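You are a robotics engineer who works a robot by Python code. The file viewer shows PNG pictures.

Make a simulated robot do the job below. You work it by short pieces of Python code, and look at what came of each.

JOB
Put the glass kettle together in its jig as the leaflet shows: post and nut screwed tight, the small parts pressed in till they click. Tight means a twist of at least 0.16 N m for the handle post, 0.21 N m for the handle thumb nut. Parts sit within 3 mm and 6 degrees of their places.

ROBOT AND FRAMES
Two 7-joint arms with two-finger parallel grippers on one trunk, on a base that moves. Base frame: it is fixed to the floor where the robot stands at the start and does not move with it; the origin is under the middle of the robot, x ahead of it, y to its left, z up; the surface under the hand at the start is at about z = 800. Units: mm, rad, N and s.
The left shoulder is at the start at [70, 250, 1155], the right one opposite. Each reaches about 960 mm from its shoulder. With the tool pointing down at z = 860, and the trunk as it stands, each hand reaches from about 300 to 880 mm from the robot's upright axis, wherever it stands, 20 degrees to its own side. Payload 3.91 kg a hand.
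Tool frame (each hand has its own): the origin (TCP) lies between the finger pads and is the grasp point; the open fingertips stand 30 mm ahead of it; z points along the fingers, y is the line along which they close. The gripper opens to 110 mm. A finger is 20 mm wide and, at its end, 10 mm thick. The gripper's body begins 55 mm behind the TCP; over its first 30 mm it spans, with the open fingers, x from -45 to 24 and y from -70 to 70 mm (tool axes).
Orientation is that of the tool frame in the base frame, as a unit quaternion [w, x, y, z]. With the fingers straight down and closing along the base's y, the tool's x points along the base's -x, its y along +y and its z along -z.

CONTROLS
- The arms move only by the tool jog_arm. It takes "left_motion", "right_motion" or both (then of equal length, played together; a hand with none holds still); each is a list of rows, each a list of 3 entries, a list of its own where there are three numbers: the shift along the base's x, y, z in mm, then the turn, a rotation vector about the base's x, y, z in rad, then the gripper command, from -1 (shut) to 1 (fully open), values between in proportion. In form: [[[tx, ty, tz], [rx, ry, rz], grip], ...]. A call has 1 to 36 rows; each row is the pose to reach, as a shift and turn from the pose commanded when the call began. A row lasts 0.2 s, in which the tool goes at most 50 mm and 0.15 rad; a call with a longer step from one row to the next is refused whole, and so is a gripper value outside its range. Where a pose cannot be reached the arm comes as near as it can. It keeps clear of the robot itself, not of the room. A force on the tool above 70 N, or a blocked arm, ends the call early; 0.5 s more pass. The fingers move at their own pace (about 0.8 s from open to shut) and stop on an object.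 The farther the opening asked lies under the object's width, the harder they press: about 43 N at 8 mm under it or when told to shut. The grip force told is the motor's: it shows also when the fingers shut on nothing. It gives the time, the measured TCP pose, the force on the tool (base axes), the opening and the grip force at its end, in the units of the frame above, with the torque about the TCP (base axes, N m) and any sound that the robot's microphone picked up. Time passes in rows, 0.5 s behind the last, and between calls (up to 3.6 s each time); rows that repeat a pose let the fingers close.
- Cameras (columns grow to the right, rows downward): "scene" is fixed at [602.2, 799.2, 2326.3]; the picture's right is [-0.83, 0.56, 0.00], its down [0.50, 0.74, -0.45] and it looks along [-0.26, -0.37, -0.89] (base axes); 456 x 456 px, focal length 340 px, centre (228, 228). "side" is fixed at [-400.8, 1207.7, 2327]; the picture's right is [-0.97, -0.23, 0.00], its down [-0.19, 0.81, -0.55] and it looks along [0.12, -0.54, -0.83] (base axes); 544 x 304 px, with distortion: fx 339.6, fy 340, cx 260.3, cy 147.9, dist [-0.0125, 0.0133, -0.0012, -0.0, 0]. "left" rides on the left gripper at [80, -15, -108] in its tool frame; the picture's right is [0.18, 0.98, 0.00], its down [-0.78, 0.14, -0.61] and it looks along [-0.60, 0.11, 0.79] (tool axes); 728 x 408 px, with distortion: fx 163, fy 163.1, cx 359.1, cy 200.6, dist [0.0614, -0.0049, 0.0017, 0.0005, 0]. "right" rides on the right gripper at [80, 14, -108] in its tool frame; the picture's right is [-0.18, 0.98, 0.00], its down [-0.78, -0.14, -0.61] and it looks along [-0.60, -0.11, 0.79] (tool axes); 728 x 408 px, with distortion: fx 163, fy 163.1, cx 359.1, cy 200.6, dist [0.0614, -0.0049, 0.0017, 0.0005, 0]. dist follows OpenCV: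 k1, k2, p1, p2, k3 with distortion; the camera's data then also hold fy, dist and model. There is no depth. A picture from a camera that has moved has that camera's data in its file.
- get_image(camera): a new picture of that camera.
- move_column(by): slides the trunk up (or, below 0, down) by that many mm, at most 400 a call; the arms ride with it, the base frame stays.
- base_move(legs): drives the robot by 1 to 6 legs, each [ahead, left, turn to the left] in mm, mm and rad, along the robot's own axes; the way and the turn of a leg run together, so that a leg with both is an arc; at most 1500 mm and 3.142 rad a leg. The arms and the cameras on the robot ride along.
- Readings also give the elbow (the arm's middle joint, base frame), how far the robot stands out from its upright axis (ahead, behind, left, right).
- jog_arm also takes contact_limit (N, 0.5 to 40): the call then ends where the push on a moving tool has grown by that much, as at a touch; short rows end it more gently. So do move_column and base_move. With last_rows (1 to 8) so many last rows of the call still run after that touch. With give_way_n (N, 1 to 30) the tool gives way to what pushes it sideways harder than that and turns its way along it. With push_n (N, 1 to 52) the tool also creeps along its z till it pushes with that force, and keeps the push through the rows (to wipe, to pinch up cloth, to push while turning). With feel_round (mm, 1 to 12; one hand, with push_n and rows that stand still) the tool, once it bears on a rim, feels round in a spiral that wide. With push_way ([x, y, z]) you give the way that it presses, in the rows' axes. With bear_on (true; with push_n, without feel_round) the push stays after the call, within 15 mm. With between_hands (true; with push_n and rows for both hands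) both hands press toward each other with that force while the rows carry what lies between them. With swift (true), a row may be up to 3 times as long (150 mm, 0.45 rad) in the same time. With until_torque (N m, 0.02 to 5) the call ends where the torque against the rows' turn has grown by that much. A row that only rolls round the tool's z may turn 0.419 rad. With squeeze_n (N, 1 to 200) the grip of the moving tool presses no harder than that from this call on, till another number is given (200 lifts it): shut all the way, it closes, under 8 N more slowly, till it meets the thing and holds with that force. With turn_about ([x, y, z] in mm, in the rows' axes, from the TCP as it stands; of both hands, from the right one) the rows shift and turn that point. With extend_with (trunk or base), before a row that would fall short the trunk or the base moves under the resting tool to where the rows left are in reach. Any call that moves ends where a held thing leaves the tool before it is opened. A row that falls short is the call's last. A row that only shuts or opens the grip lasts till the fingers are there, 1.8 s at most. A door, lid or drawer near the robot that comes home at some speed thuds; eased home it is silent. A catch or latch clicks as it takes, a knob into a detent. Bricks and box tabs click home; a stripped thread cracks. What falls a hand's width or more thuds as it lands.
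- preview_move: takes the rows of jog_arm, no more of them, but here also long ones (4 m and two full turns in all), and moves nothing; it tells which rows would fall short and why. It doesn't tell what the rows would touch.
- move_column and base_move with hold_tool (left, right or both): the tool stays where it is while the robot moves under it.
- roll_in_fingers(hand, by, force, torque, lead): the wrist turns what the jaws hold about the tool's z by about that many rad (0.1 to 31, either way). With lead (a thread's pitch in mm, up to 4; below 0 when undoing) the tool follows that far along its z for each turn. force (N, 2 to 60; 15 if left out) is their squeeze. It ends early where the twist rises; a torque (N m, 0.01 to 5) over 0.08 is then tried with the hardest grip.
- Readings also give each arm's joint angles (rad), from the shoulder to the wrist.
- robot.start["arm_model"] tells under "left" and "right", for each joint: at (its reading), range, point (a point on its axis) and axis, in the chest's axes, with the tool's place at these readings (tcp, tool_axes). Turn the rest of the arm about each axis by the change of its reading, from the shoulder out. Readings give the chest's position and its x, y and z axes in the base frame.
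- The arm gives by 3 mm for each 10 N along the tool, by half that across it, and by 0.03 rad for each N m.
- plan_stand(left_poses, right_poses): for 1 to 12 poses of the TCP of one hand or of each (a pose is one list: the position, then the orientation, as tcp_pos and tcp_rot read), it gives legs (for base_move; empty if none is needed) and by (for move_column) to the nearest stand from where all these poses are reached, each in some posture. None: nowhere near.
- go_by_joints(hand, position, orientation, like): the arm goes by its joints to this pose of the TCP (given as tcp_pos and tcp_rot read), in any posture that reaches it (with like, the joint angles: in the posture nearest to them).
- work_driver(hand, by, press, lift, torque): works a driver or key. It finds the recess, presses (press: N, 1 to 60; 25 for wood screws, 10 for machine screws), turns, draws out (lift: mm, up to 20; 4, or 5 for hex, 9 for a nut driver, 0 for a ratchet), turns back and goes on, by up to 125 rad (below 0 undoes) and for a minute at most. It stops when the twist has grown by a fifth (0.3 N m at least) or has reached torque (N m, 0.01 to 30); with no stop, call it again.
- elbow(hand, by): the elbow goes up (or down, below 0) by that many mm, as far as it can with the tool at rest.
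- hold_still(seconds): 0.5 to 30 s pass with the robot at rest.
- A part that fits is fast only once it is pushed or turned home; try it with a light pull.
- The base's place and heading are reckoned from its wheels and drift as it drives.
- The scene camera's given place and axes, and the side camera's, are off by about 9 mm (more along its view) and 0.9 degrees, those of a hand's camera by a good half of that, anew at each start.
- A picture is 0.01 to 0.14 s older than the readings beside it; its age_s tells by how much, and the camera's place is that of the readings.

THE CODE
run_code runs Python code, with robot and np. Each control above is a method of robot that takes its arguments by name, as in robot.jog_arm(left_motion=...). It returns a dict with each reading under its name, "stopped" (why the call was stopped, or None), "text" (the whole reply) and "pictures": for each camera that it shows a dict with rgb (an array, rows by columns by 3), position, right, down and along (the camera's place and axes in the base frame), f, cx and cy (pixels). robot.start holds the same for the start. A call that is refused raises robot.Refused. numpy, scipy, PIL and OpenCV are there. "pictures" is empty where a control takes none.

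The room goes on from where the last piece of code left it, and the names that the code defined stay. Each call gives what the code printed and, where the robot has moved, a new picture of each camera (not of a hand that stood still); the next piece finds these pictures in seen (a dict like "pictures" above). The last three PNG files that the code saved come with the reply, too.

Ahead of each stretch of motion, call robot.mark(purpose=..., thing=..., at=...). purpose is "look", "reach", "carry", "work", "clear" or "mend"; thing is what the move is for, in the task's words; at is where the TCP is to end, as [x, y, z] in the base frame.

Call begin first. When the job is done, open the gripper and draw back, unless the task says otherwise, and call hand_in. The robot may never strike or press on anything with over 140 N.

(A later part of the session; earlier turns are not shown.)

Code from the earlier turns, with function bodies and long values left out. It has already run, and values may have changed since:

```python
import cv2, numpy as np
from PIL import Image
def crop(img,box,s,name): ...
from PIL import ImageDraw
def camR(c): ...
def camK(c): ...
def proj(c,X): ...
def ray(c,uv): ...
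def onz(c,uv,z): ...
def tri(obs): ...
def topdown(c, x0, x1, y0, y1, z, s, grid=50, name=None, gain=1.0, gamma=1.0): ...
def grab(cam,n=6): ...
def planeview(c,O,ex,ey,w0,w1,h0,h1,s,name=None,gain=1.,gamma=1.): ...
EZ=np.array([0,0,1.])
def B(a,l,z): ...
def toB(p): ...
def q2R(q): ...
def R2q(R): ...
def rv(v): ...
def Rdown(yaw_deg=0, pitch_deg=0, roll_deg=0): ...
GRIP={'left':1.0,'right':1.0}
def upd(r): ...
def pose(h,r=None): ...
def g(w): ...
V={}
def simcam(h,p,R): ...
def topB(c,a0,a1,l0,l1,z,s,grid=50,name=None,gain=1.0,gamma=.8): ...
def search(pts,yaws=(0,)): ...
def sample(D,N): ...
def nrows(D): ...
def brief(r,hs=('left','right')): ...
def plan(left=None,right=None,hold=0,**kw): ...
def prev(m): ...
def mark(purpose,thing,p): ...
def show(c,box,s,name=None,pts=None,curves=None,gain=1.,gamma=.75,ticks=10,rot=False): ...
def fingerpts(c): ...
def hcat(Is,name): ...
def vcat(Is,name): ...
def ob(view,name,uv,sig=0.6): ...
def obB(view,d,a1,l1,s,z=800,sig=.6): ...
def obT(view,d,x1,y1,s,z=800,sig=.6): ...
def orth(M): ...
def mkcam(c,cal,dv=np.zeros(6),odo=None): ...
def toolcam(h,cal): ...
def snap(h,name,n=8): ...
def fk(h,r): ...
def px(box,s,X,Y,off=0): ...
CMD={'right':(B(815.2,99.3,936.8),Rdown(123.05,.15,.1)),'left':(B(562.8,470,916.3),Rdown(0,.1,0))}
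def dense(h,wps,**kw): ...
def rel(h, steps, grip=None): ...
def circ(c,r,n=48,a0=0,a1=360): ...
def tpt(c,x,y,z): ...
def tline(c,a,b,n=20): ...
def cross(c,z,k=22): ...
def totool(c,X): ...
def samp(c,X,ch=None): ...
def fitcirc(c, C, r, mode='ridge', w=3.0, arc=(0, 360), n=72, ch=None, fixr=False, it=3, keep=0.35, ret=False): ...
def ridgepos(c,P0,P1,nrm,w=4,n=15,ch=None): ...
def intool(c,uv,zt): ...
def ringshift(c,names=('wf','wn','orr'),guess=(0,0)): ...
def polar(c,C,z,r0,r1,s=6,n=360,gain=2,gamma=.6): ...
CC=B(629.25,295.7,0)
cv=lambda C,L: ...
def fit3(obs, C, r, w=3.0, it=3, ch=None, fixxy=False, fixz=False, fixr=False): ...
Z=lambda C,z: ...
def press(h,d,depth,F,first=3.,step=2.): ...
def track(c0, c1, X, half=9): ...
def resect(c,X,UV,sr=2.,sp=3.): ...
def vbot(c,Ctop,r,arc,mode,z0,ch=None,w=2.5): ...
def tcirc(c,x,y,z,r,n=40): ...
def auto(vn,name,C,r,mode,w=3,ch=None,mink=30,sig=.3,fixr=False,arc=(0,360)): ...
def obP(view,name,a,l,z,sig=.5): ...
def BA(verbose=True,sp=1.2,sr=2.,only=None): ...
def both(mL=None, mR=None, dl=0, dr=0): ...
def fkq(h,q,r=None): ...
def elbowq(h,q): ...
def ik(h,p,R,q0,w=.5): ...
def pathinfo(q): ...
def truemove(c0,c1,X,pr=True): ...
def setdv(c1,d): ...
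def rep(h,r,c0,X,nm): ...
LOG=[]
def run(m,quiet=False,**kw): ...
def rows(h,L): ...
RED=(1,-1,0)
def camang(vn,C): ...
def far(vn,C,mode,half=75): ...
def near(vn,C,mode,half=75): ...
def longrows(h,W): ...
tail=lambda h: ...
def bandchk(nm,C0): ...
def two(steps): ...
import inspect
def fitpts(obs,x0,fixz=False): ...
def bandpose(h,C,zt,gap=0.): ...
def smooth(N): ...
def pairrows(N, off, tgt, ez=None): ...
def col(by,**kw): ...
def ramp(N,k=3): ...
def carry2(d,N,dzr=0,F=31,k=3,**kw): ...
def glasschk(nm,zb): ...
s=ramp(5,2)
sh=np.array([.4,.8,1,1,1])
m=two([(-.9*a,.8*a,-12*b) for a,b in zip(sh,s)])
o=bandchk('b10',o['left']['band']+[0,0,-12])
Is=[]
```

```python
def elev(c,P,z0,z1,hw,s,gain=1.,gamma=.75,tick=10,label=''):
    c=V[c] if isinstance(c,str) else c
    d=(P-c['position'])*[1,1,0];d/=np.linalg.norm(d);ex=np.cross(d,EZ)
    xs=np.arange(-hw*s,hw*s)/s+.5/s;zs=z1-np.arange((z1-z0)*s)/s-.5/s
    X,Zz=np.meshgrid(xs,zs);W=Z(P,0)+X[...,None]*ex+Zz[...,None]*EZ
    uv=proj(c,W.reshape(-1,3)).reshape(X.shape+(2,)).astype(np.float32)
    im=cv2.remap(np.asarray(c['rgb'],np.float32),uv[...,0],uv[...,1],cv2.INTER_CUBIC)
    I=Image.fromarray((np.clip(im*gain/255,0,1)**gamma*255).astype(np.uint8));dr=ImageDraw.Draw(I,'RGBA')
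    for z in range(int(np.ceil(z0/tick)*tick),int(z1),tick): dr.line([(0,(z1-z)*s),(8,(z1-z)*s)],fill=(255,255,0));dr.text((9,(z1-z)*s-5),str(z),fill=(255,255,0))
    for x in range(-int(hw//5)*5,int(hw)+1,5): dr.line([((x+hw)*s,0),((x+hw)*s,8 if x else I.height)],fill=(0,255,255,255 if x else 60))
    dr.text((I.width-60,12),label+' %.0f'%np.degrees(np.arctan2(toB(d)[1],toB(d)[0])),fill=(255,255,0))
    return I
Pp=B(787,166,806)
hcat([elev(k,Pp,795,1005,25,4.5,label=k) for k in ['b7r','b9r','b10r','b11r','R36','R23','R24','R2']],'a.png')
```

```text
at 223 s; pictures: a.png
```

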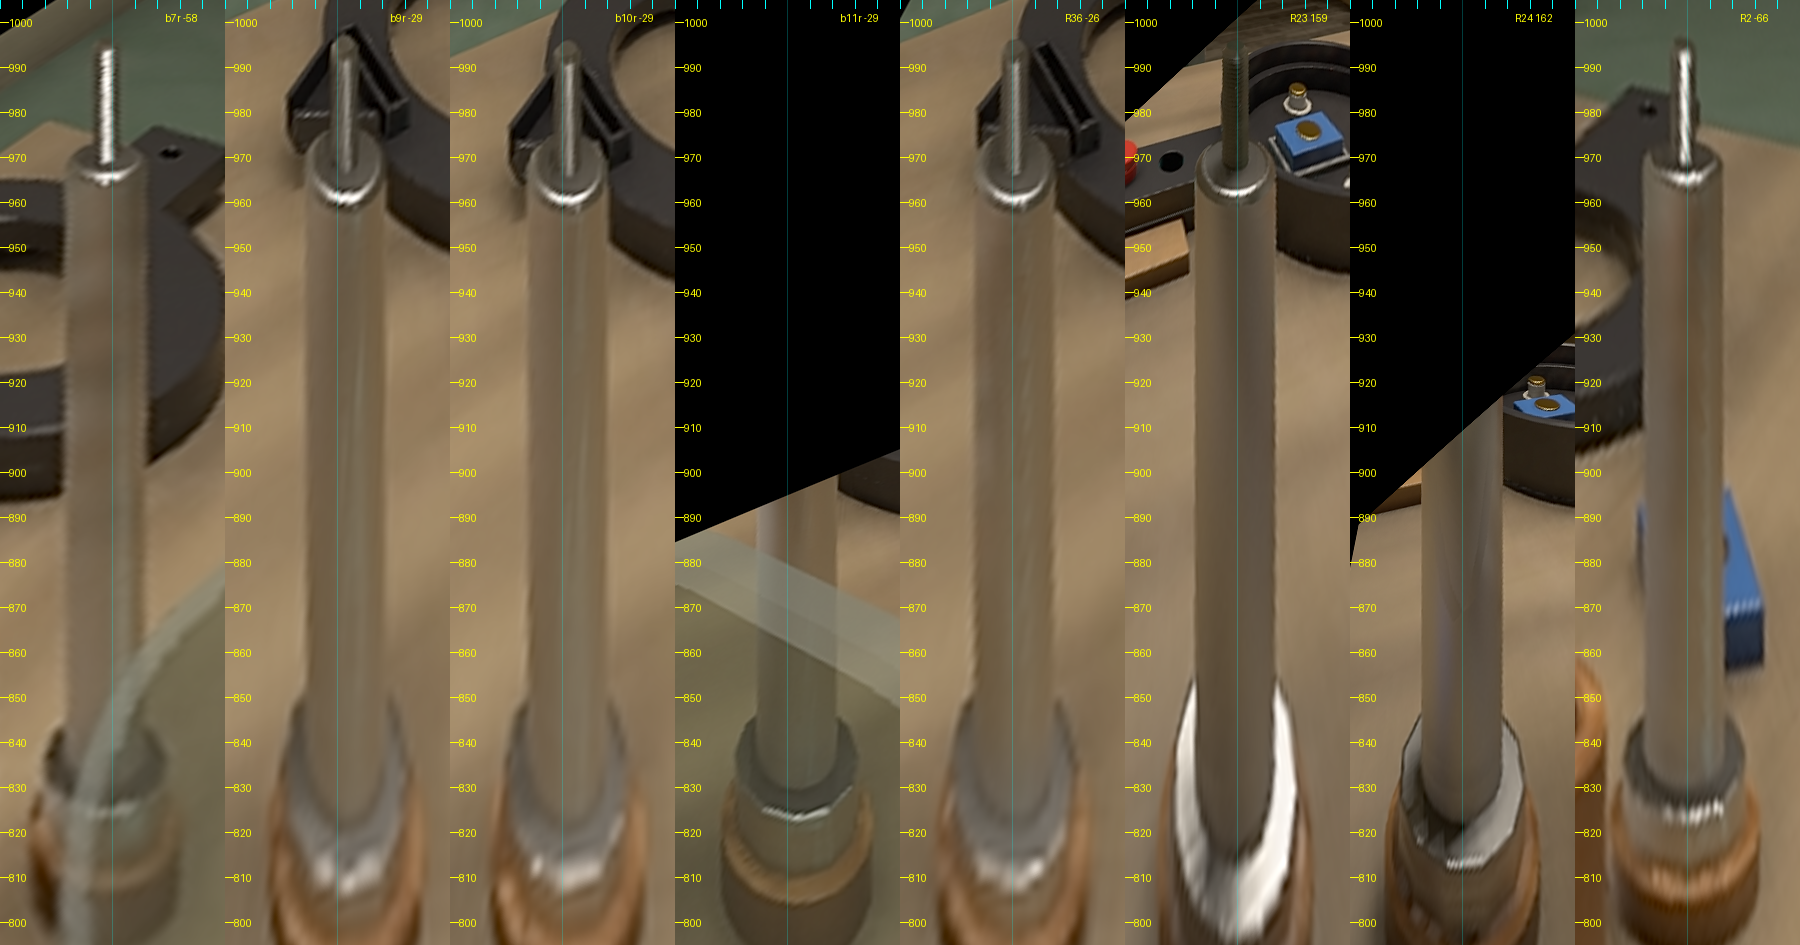

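```python
Pp=B(788.5,165.2,806);F1=B(620.5,522,821.3)
pl,Rl=CMD['left'];pr,Rr=CMD['right']
uR=B(np.cos(np.radians(250)),np.sin(np.radians(250)),0);uL=B(np.cos(np.radians(88)),np.sin(np.radians(88)),0)
mR=plan(right=[(pr+uR*25+[0,0,4],Rr,g(54),20),(B(585,160,950),Rdown(225,-6),g(46),30),(B(670,150,960),Rdown(185,0),g(44),40),(B(735,165,958),Rdown(180),g(44),35),(Z(Pp,957),Rdown(180),g(44),22)],blend=20)
mL=plan(left=[(pl+uL*25+[0,0,4],Rl,g(54),20),(B(632,455,895),Rdown(80,-8),g(50),30),(Z(F1,885),Rdown(45),g(44),30)],blend=20)
m=both(mL,mR)
HP=np.array([[x,y,z] for x in(-45,-24,0,24) for y in(-55,-28,0,28,55) for z in(-55,-85,-125)]+[[80+x,y,-108+z] for x in(-15,15) for y in(-30,0,30) for z in(-10,12)])
def handpts(p,R,w):
    f=np.array([[x,s*(w/2+t),z] for x in(-10,10) for s in(-1,1) for t,z in((0,33),(10,33),(0,0),(16,0),(0,-30),(22,-30))])
    return p+np.r_[HP,f]@R.T
def clear(m,obs):
    for k in m:
        h=k.split('_')[0];out={n:[] for n in obs}
        for a in m[k]:
            W=handpts(CMD[h][0]+a[0],rv(a[1])@CMD[h][1],(a[2]+1)*55)
            for n,(C,r) in obs.items(): out[n].append(int(np.maximum(np.linalg.norm(W[:,:2]-C[:2],axis=1)-r,W[:,2]-C[2]).min()))
        for n in obs: 
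            if min(out[n])<40: print(h,n,out[n])
OBS={'glass':(Z(CC,982),69),'post':(Z(Pp,968),9),'stud':(Z(Pp,994),3),'sleeve':(B(788,235,906),15),'basket':(B(714,640,892),51)}
clear(m,OBS);pr_=prev(m)
```

```text
left glass [13, 17, 21, 18, 23, 38, 56, 71, 79, 79, 79, 79, 79, 79, 79, 79]
right glass [15, 22, 37, 41, 34, 27, 28, 28, 30, 31, 32, 31, 35, 49, 62, 67]
right post [137, 139, 140, 127, 111, 91, 87, 86, 86, 87, 68, 45, 30, 16, 13, 15]
right stud [143, 145, 146, 133, 117, 97, 76, 61, 61, 61, 61, 42, 18, 18, 18, 17]
right sleeve [128, 129, 121, 136, 143, 146, 147, 138, 120, 108, 85, 54, 35, 24, 22, 23]
16 rows: every row is in reach
at 223 s; pictures: scene, side
```

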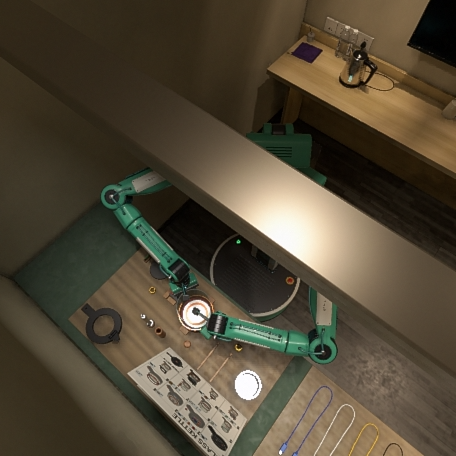

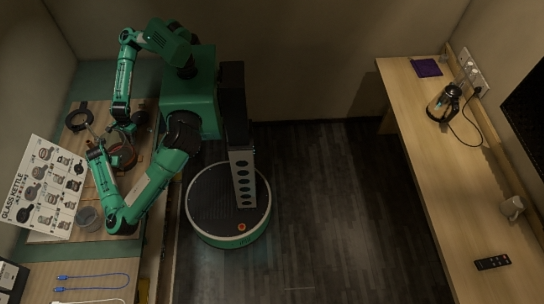

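```python
mark('reach','handle post',Z(Pp,957))
r=run(m)
cl=snap('left','L46');cr=snap('right','R37')
vcat([show(cr,(250,60,470,260),4,ticks=20,pts=[Z(Pp,z) for z in(836,968,994)],curves=[circ(Z(Pp,968),9),circ(Z(Pp,836),13.5)])],'a.png')
```

```text
left B [620.  520.  883.5] ypr [44.83 -0.3   0.17] F [ 0.3 -0.6  0.4] M [ 0.02  0.   -0.02] w 44.5 0.0 q [0.955, 0.878, -1.408, 1.923, 1.096, -1.408, 1.841] elb [ 425.  830. 1145.]
right B [789.4 168.  954.6] ypr [-179.96   -0.26   -0.2 ] F [-0.1 -0.1  0.2] M [-0.01  0.    0.02] w 44.2 0.0 q [1.393, 0.435, -1.688, 1.377, 1.44, -1.342, -2.183] elb [ 562. -115. 1230.]
t: 226.9 | left joints allow a turn about the tool's z of: [4.887, -1.222] | right joints allow a turn about the tool's z of: [5.236, -0.698] | stopped: None | chest z 1298.7
at 227 s; pictures: scene, right, left, side, a.png
```

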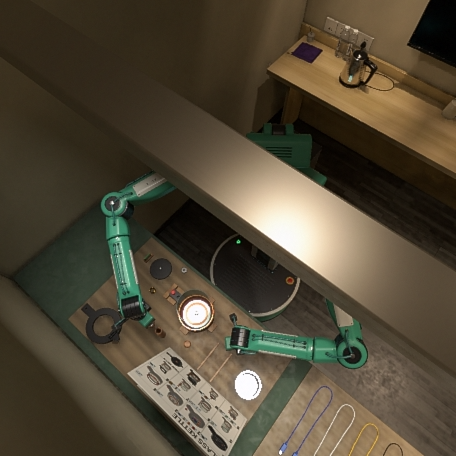

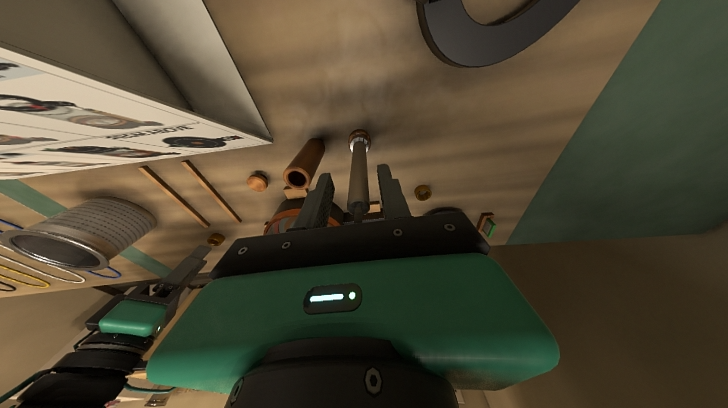

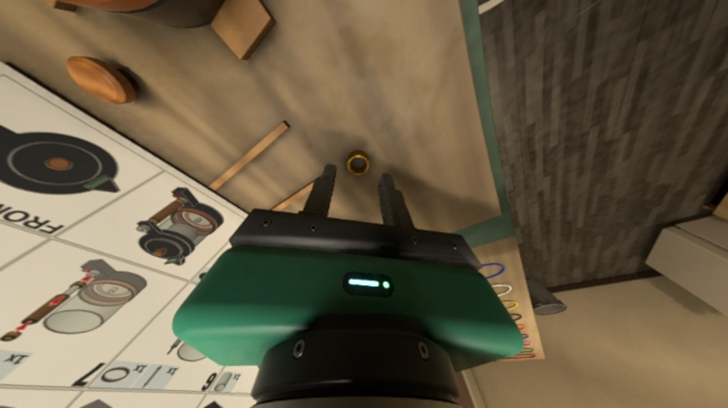

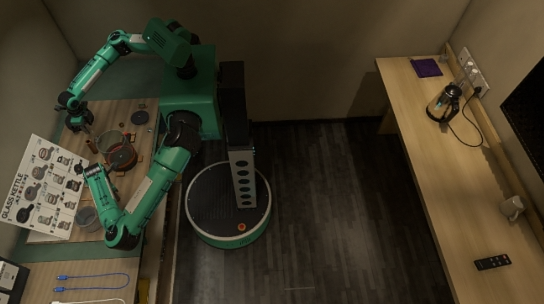

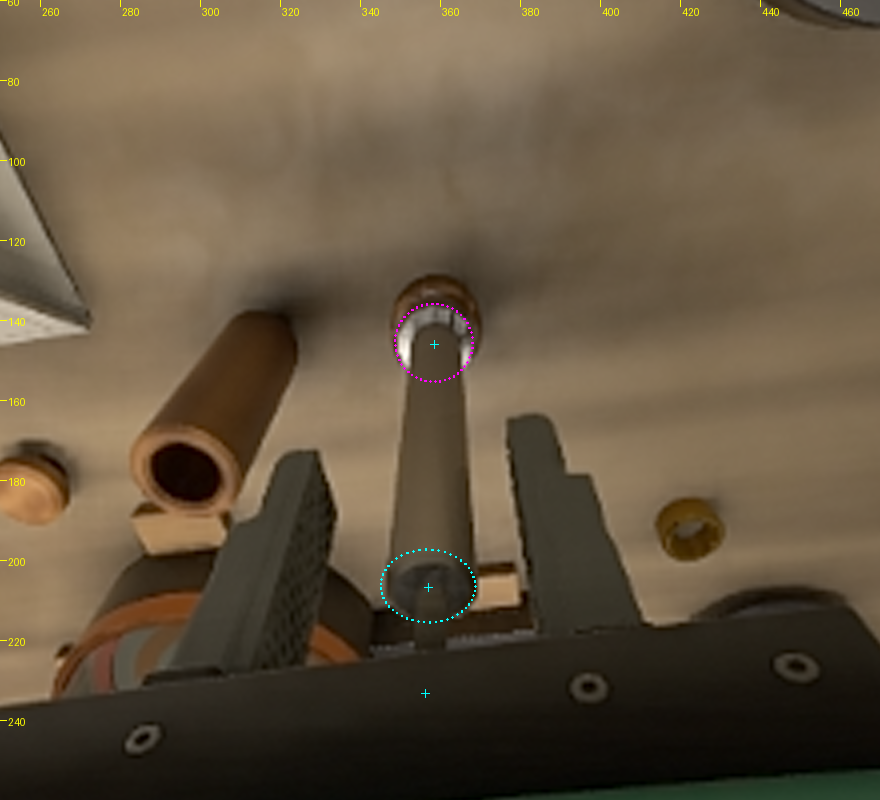

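```python
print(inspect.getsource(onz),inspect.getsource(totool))
I1=show(cr,(335,185,385,230),12,ticks=10,gain=1.6);I2=show(cr,(335,120,385,165),12,ticks=10,gain=1.3)
hcat([I1,I2,elev(cr,Pp,800,990,22,3,gain=1.4)],'a.png')
o=fit3([(cl,'ridge',(0,360))],F1,11.55,w=5,it=4,fixz=True,ch=RED);print(o,totool(cl,B(*o[0])))
for uv,z in(((358.2,208.2),968),((358.8,146.5),836)):
    P=onz(cr,np.array(uv),z);print(toB(P).round(1),totool(cr,P).round(1))
```

```text
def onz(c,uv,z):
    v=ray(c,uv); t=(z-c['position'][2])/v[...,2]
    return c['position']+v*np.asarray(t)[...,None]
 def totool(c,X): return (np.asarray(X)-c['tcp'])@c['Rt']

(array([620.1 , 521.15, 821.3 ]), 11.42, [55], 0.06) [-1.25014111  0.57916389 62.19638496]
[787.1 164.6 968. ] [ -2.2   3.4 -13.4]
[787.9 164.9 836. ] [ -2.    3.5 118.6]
at 227 s; pictures: a.png
```

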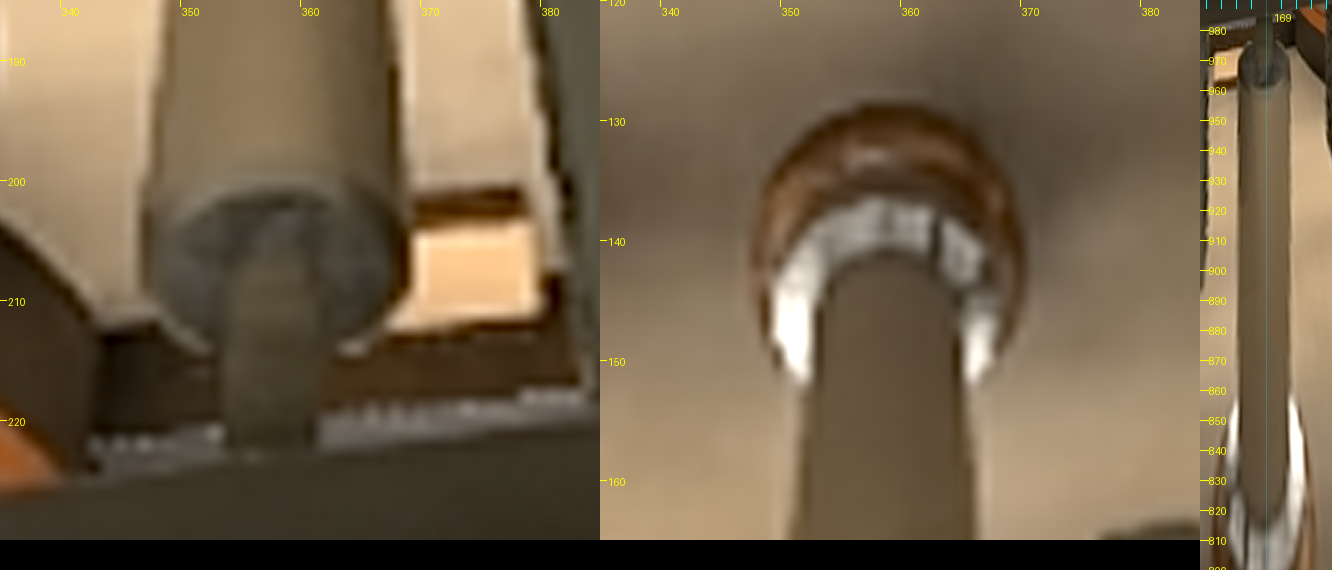

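```python
F1=B(620.1,521.15,821.3)
mark('reach','handle post',B(787.4,164.6,955.5))
pr,Rr=CMD['right'];tp=B(787.4,164.5,955.5)
mR=plan(right=[(tp,Rdown(180),g(30),1.2)]);mL=plan(left=[(Z(F1,850),Rdown(45),g(38),20),(Z(F1,842.3),Rdown(45),g(36),6)],blend=0)
m=both(mL,mR)
for k in m: 
    last=m[k][-1];m[k]+= [[last[0],last[1],last[2]],[last[0],last[1],-1]]
r=run(m,squeeze_n=40)
cl=snap('left','L47');cr=snap('right','R38')
hcat([show(cr,(320,120,400,230),6,ticks=10,gain=1.5,curves=[tcirc(cr,0,0,119,13.5)] if 0 else None),show(cl,(320,140,400,230),6,ticks=10,gain=1.3)],'a.png')
```

```text
left B [621.6 520.6 844.4] ypr [44.93 -0.55  0.19] F [ 1.  -0.2  0.6] M [-0.04  0.02 -0.02] w 25.8 43.4 q [0.918, 0.848, -1.449, 1.852, 1.058, -1.339, 1.827] elb [ 423.  822. 1132.]
right B [788.3 165.9 954.7] ypr [-1.7996e+02 -2.3000e-01  3.0000e-02] F [ 0.  -0.2  0.3] M [-0.01 -0.01  0.  ] w 17.1 42.7 q [1.393, 0.438, -1.689, 1.381, 1.44, -1.347, -2.183] elb [ 559. -118. 1230.]
t: 228.8 | left joints allow a turn about the tool's z of: [5.061, -1.222] | right joints allow a turn about the tool's z of: [5.236, -0.698] | stopped: None | chest z 1298.0
at 229 s; pictures: scene, right, left, side, a.png
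```

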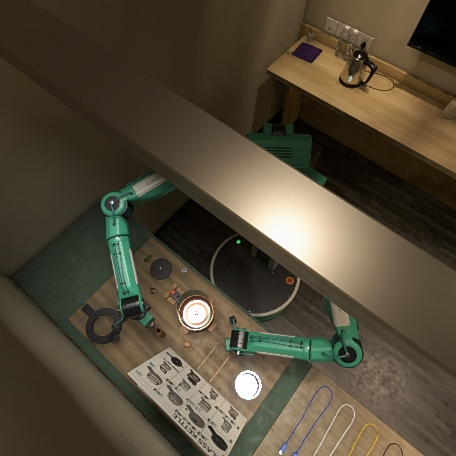

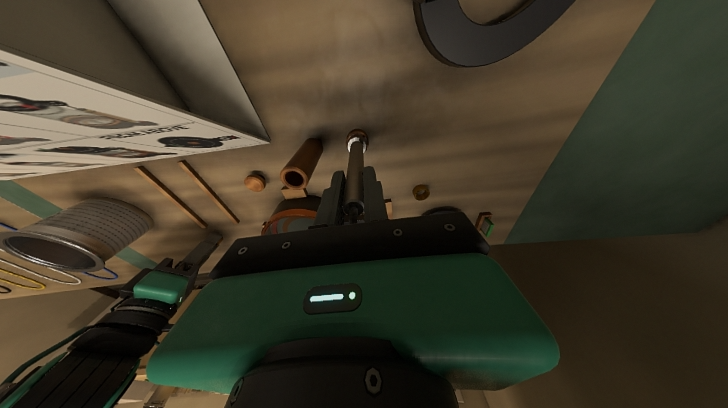

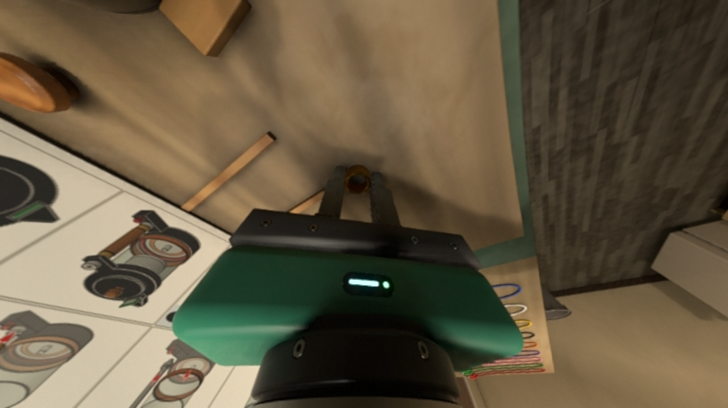

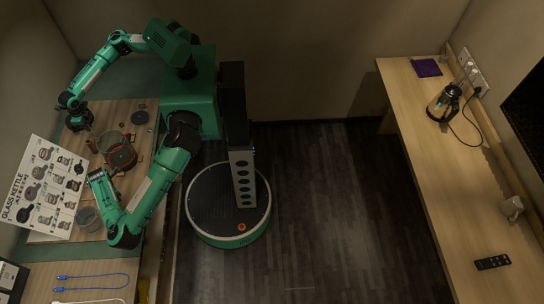

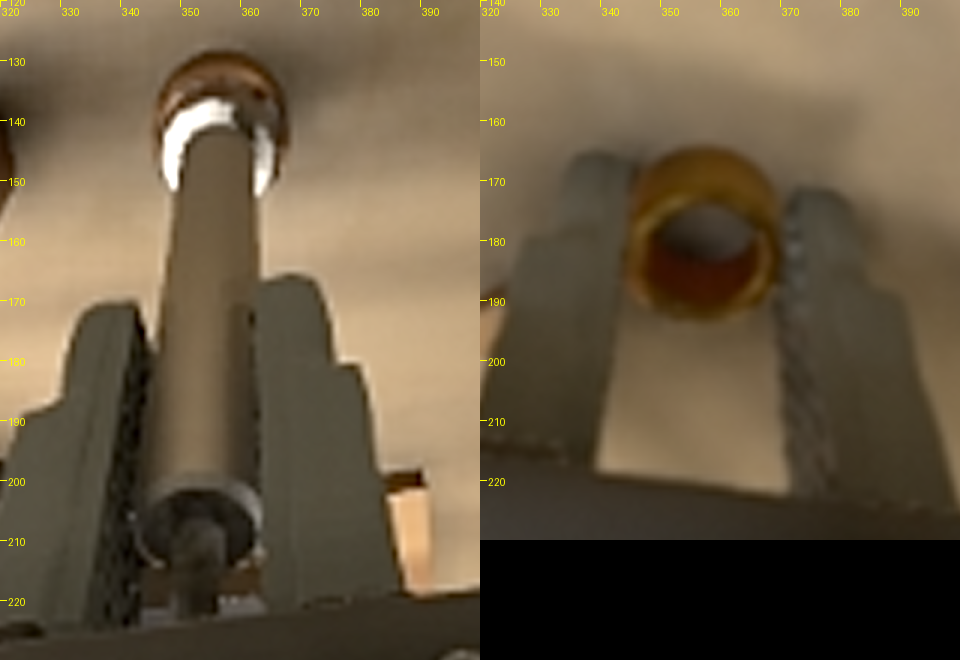

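```python
H=B(628,183.5,836.6)
pr,Rr=CMD['right'];pl,Rl=CMD['left']
mark('carry','handle post',Z(H,968))
mR=plan(right=[(pr+[0,0,22],Rr,-1,9),(pr+[0,0,62],Rr,-1,25),(Z(H,1015)+B(-6,0,0),Rdown(180),-1,35),(Z(H,1003)+B(-6,0,0),Rdown(180),-1,8)],blend=[0,25,8])
mL=plan(left=[(pl+[0,0,60],Rl,-1,20)])
m=both(mL,mR);r=run(m)
cr=snap('right','R39',10);cl=snap('left','L48')
hcat([show(cr,(320,100,400,230),7,ticks=10,gain=1.5,curves=[circ(H,7.2)]),topB(cr,590,680,135,235,836.6,8,grid=10,gain=1.6)],'a.png')
```

```text
left B [621.3 521.2 903.5] ypr [44.93 -0.55  0.19] F [ 0.2 -0.6  0. ] M [0.01 0.01 0.03] w 25.8 42.9 q [0.981, 0.887, -1.395, 1.948, 1.129, -1.44, 1.847] elb [ 427.  833. 1152.]
right B [ 621.2  186.3 1001.5] ypr [-1.7996e+02 -2.3000e-01  3.0000e-02] F [ 0.4  0.3 -1.7] M [ 0.02 -0.02  0.02] w 17.0 43.2 q [1.447, 0.586, -1.712, 1.976, 1.384, -1.421, -1.74] elb [ 536. -172. 1254.]
t: 231.5 | left joints allow a turn about the tool's z of: [4.887, -1.222] | right joints allow a turn about the tool's z of: [4.887, -1.222] | stopped: None | chest z 1297.9
at 232 s; pictures: scene, right, left, side, a.png
```

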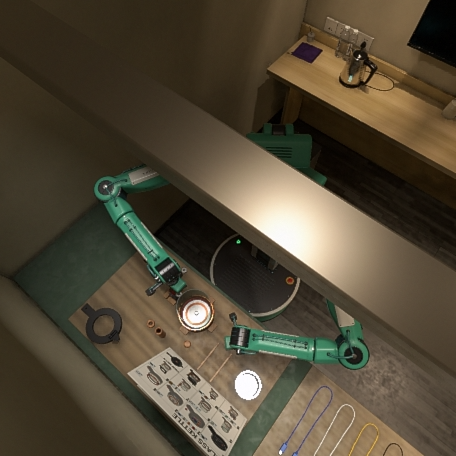

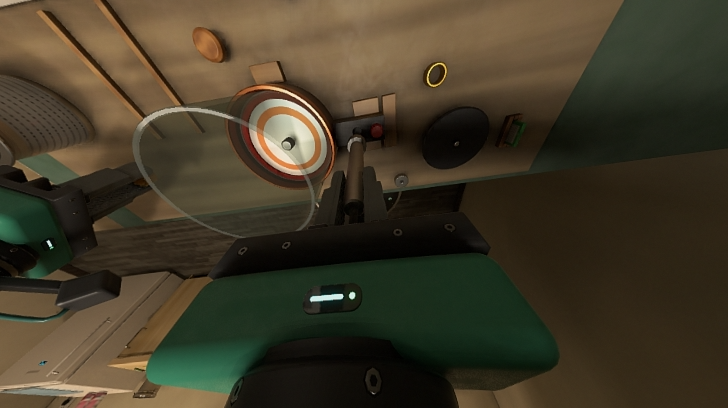

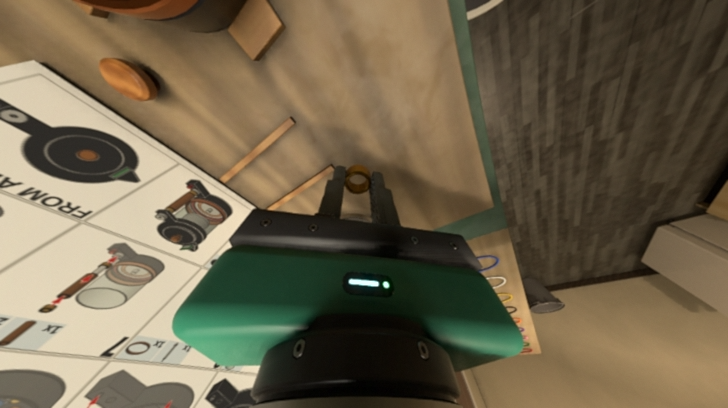

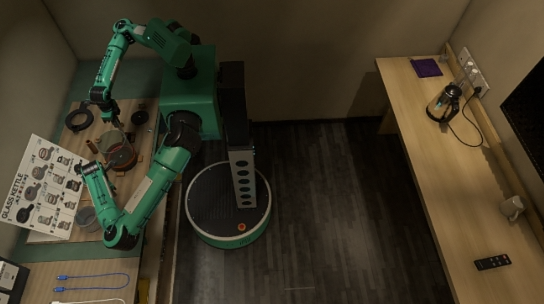

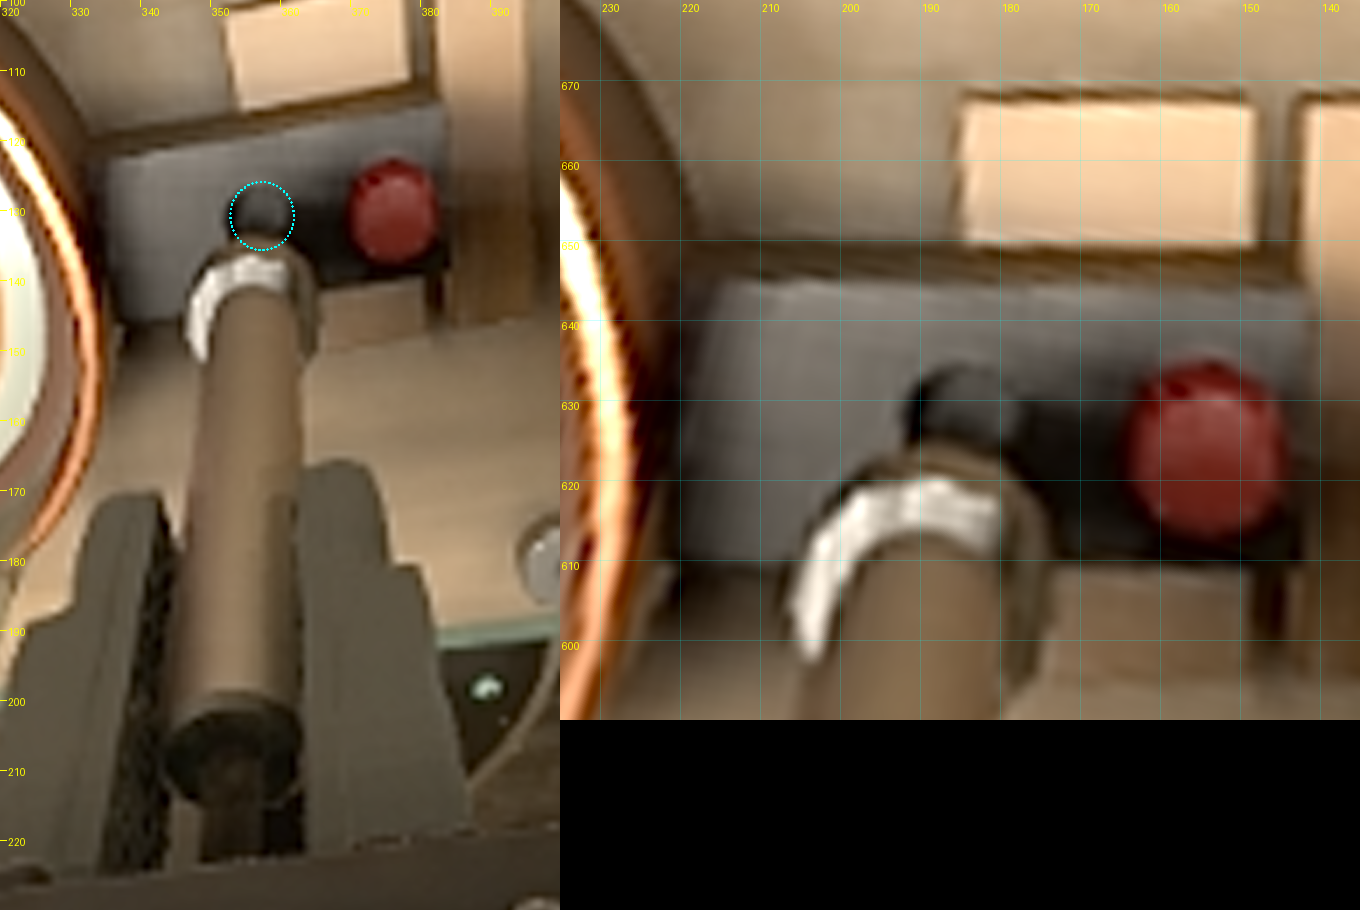

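```python
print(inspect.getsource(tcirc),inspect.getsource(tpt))
c=cr;zf=c['tcp'][2]-118.7
C0=c['tcp']+c['Rt']@[-1,1,118.7]
o1=fit3([(c,'up',(-75,100))],C0,9,w=3,fixz=True,it=3);print('shaft foot',o1,totool(c,B(*o1[0])).round(2))
o2=fit3([(c,'dn',(-10,110))],C0,13.3,w=3,fixz=True,fixr=True,it=3);print('flange',o2,totool(c,B(*o2[0])).round(2))
o3=fit3([(c,'up',(-40,130))],B(627.3,184.2,836.6),7.4,w=3,fixz=True,fixr=True,it=3);print('hole',o3)
Ct=c['tcp']+c['Rt']@[-1,0,-13.3]
hcat([show(c,(340,118,372,156),16,ticks=10,gain=1.6,curves=[circ(B(*o1[0]),o1[1]),circ(B(*o1[0]),13.4),circ(B(*o3[0]),7.4)]),show(c,(336,190,368,228),16,ticks=10,gain=2,curves=[circ(Ct,7.5),circ(Ct-[0,0,1.5],9)])],'a.png')
```

```text
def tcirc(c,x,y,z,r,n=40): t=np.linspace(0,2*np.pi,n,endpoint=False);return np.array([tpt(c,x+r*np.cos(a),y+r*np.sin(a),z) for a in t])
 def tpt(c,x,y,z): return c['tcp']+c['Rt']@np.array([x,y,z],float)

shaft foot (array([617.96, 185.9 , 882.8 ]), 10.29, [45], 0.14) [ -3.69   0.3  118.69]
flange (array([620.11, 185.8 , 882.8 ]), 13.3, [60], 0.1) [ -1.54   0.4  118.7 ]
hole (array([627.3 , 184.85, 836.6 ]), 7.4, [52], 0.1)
at 232 s; pictures: a.png
```

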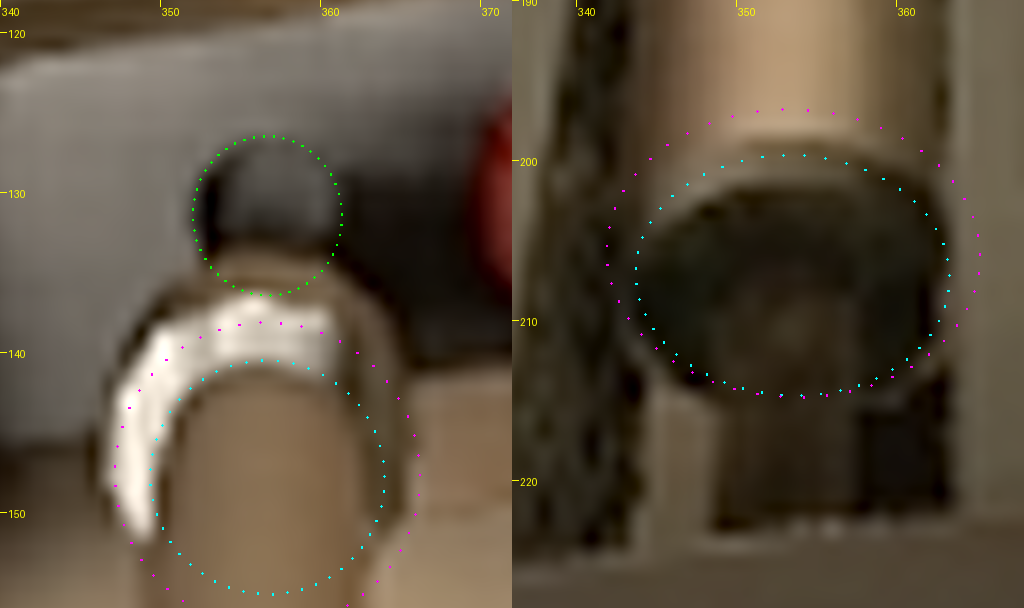

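```python
pr,Rr=pose('right');TP=pr+B(7.3,-1.3,0)
print(toB(TP),toB(CMD['right'][0]))
m=plan(right=[(TP+[0,0,-5],Rdown(180),-1,4),(TP+[0,0,-12],Rdown(180),-1,4)],blend=3)
r=run(m);cr=snap('right','R40',10)
print('err',toB(pose('right')[0]-TP).round(1))
c=cr;o2=fit3([(c,'dn',(-10,110))],tpt(c,-1.5,.4,118.7),13.3,w=3,fixz=True,fixr=True,it=3);print('flange',o2,totool(c,B(*o2[0])).round(2))
hcat([topB(V['R39'],600,675,135,225,836.6,7,grid=10,gain=1.6),topB(cr,600,675,135,225,836.6,7,grid=10,gain=1.6)],'a.png')
```

```text
[ 628.47844717  184.96303113 1001.5       ] [ 621.71263324  184.46723604 1002.475     ]
right B [628.1 186.  990.2] ypr [-1.7996e+02 -2.3000e-01  3.0000e-02] F [ 0.6  0.  -0.7] M [0.02 0.03 0.02] w 17.0 43.0 q [1.429, 0.579, -1.719, 1.944, 1.37, -1.407, -1.759] elb [ 536. -168. 1246.]
t: 233.2 | right joints allow a turn about the tool's z of: [5.061, -1.222] | stopped: None | chest z 1297.9
err [ -0.4   1.  -11.3]
flange (array([626.95, 185.54, 871.5 ]), 13.3, [60], 0.1) [ -1.58   0.4  118.69]
at 233 s; pictures: scene, right, side, a.png
```

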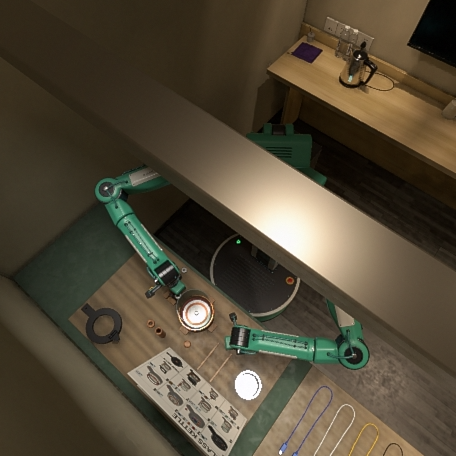

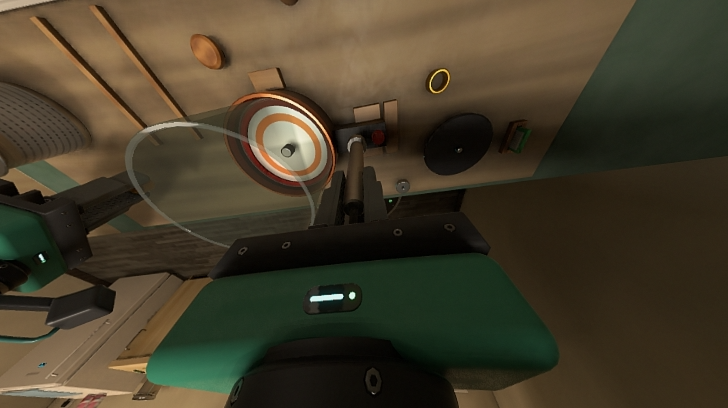

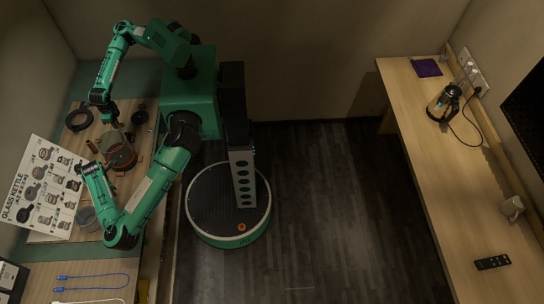

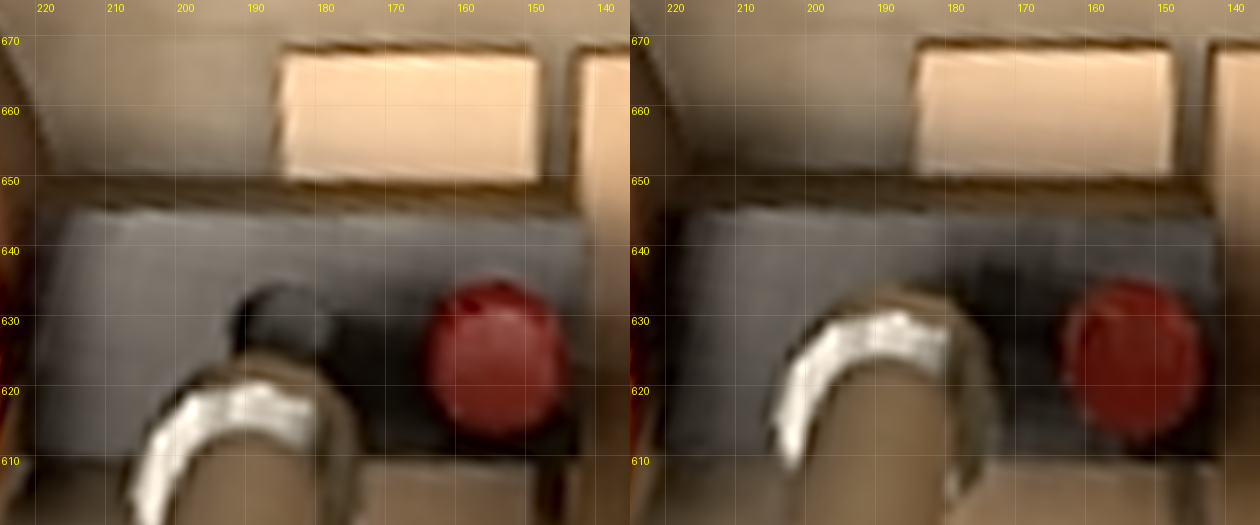

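```python
mark('work','handle post',Z(H,968))
steps=[(.4,-1.5,-1.5),(.4,-1.5,-3)]+[(.4,-1.5,-z) for z in np.arange(5,27,2.)]
r=run(rel('right',steps),contact_limit=5)
cr=snap('right','R41',10)
print('flange bottom z ~',pose('right')[0][2]-131.2)
hcat([topB(cr,600,675,135,225,836.6,6,grid=10,gain=1.6)],'a.png')
```

```text
right B [629.3 183.7 972.3] ypr [-1.7996e+02 -2.4000e-01 -8.0000e-02] F [-2.7 -1.5 -1.6] M [ 0.06 -0.03  0.01] w 17.0 42.7 q [1.41, 0.578, -1.745, 1.929, 1.342, -1.374, -1.765] elb [ 536. -168. 1241.]
t: 235.8 | right joints allow a turn about the tool's z of: [4.887, -1.222] | stopped in row 11 (right hand): the force on the tool changed by as much as was asked; the commanded pose now lies on the row's line, as far along as the tool got | stopped: stopped in row 11 (right hand): the force on the tool changed by as much as was asked; the commanded pose now lies on the row's line, as far along as the tool got | chest z 1300.0
flange bottom z ~ 841.0999999999999
at 236 s; pictures: scene, right, side, a.png
```

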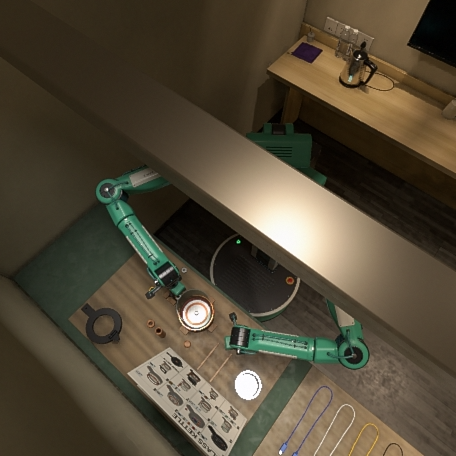

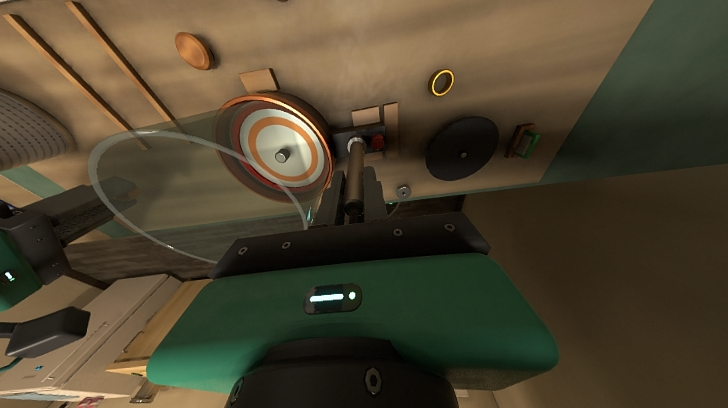

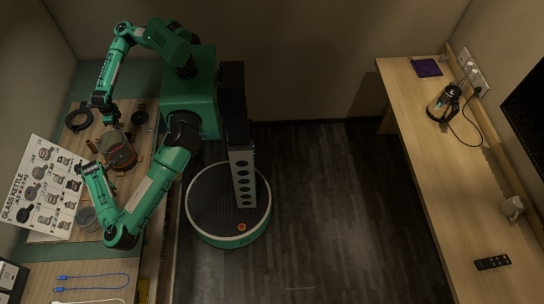

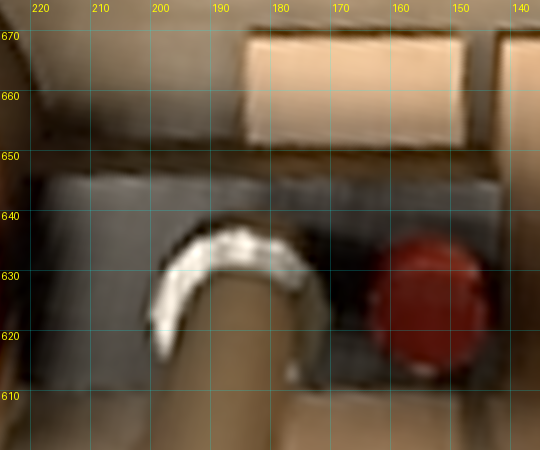

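```python
r=run(rows('right',[(0,0,0,g(25)),(-1,-.2,0,g(25)),(-2,-.3,0,g(25))]))
cr=snap('right','R42',10);c=cr
o2=fit3([(c,'dn',(-10,110))],tpt(c,0,0,118.7),13.3,w=3,fixz=True,fixr=True,it=3);print('flange',o2,totool(c,B(*o2[0])).round(2))
Ct=tpt(c,0,0,-13.3)
hcat([show(c,(340,126,372,160),14,ticks=10,gain=1.6,curves=[circ(B(*o2[0]),13.3)]),show(c,(336,190,368,224),14,ticks=10,gain=2,curves=[circ(Ct,7.0)],pts=[Ct])],'a.png')
```

```text
right B [627.7 184.7 974.6] ypr [-1.7996e+02 -2.4000e-01 -8.0000e-02] F [-0.5 -0.1  0.1] M [ 0.03  0.   -0.01] w 25.0 0.0 q [1.412, 0.579, -1.744, 1.936, 1.344, -1.377, -1.761] elb [ 537. -172. 1241.]
t: 237.1 | right joints allow a turn about the tool's z of: [4.887, -1.222] | stopped: None | chest z 1300.1
flange (array([628.34, 184.02, 855.9 ]), 13.3, [60], 0.18) [  0.15   0.81 118.7 ]
at 237 s; pictures: scene, right, side, a.png
```

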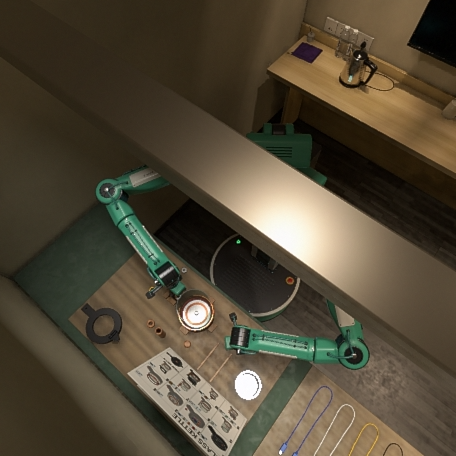

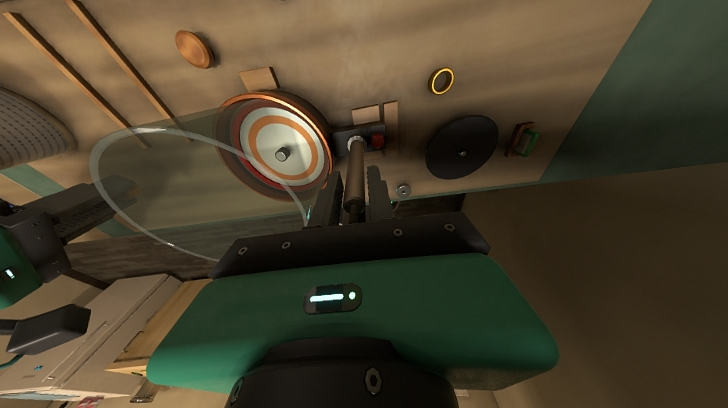

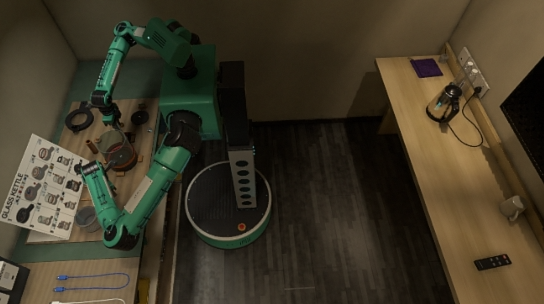

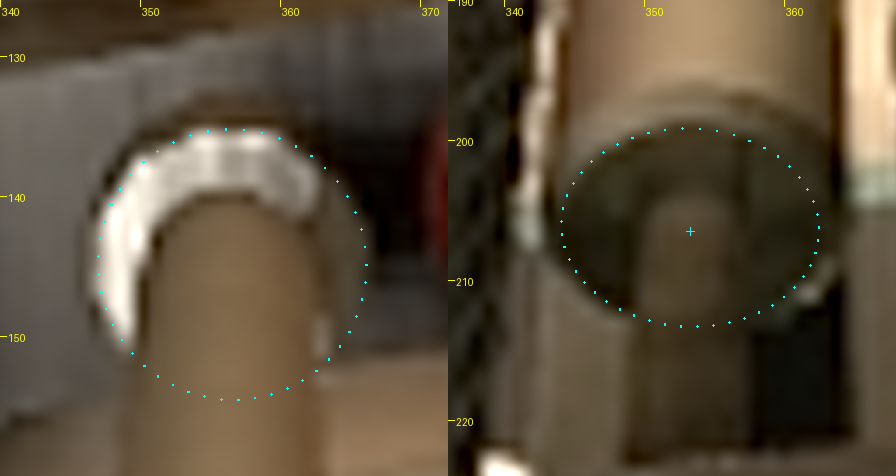

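```python
mark('work','handle post',pose('right')[0]-[0,0,5])
def roll(h,**kw):
    r=upd(robot.roll_in_fingers(hand=h,**kw));LOG.append(r['text']);CMD[h]=pose(h);GRIP[h]=g(r[h+'_grip_width']);brief(r,[h]);return r
r=roll('right',by=25,force=15,torque=0.25,lead=1.5)
```

```text
right B [627.9 184.1 971.3] ypr [-81.35   0.99   0.37] F [ 0.1  0.4 -0.3] M [0.   0.   0.01] w 28.7 0.1 q [0.693, 0.394, -0.873, 1.93, 0.827, -2.014, 2.48] elb [ 442. -105. 1019.]
t: 303.9 | fingers rolled: 23.387 | strokes: 8 | stopped: None | chest z 1300.3
at 304 s; pictures: scene, right, side
```

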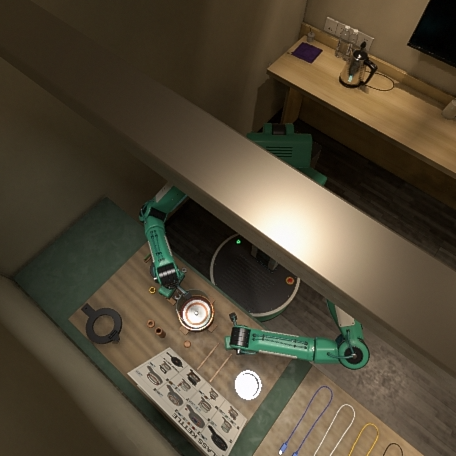

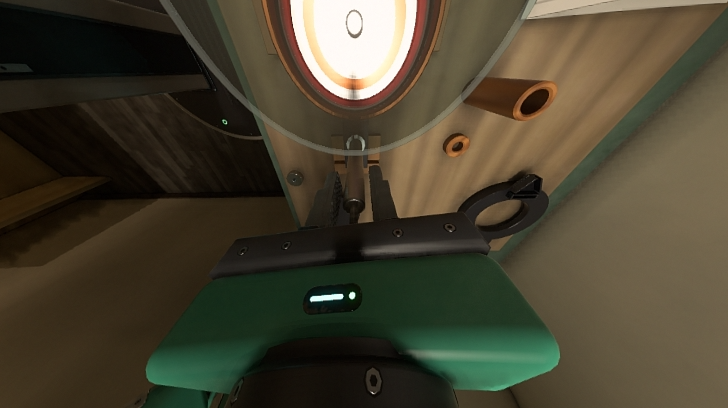

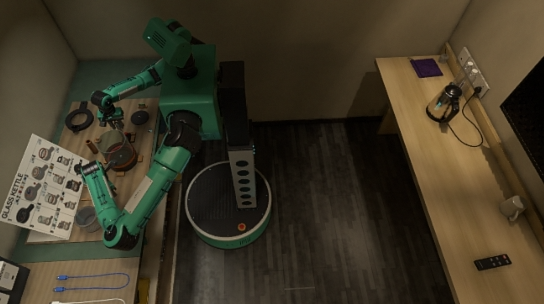

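```python
print(LOG[-1][-700:])
cr=snap('right','R43',10);c=cr
Ct=tpt(c,0,0,-11)
hcat([show(c,(336,126,376,166),11,ticks=10,gain=1.6,curves=[circ(tpt(c,0,0,121),13.3)]),show(c,(336,186,376,226),11,ticks=10,gain=2,curves=[circ(Ct,7.0)],pts=[Ct]),show(V['R42'],(336,186,376,226),11,ticks=10,gain=2,curves=[circ(tpt(V['R42'],0,0,-11),7.0)])],'a.png')
sd=snap('side','D6',12);sc=snap('scene','S6',12)
```

```text
-1.396, 1.944, 1.127, -1.438, 1.845]
left_elbow: [188.4, 914.7, 1154.1]
right_tcp_pos: [555.4, 346.0, 971.3]
right_tcp_rot: [0.009, 0.543, 0.84, -0.002]
right_contact_force: [0.0, 0.4, -0.3]
right_mean force: [-0.12, 0.1, -0.12]
right_moment: [0.0, 0.0, 0.01]
right_grip_width: 28.7
right_grip_force: 0.1
right_joint angles: [0.693, 0.394, -0.873, 1.93, 0.827, -2.014, 2.48]
right_elbow: [454.2, 17.6, 1019.1]
trunk travel left (down, up): [-734.0, 206.0]
robot x, y, heading: [42.5, 311.1, 0.267]
stands out: [559.0, 290.0, 624.0, 470.0]
chest position: [51.5, 312.7, 1300.3]
chest axes: [[0.965, 0.2623, -0.0036], [-0.2623, 0.965, -0.0007], [0.0033, 0.0016, 1.0]]
fingers rolled: 23.387
strokes: 8
at 304 s; pictures: a.png
```

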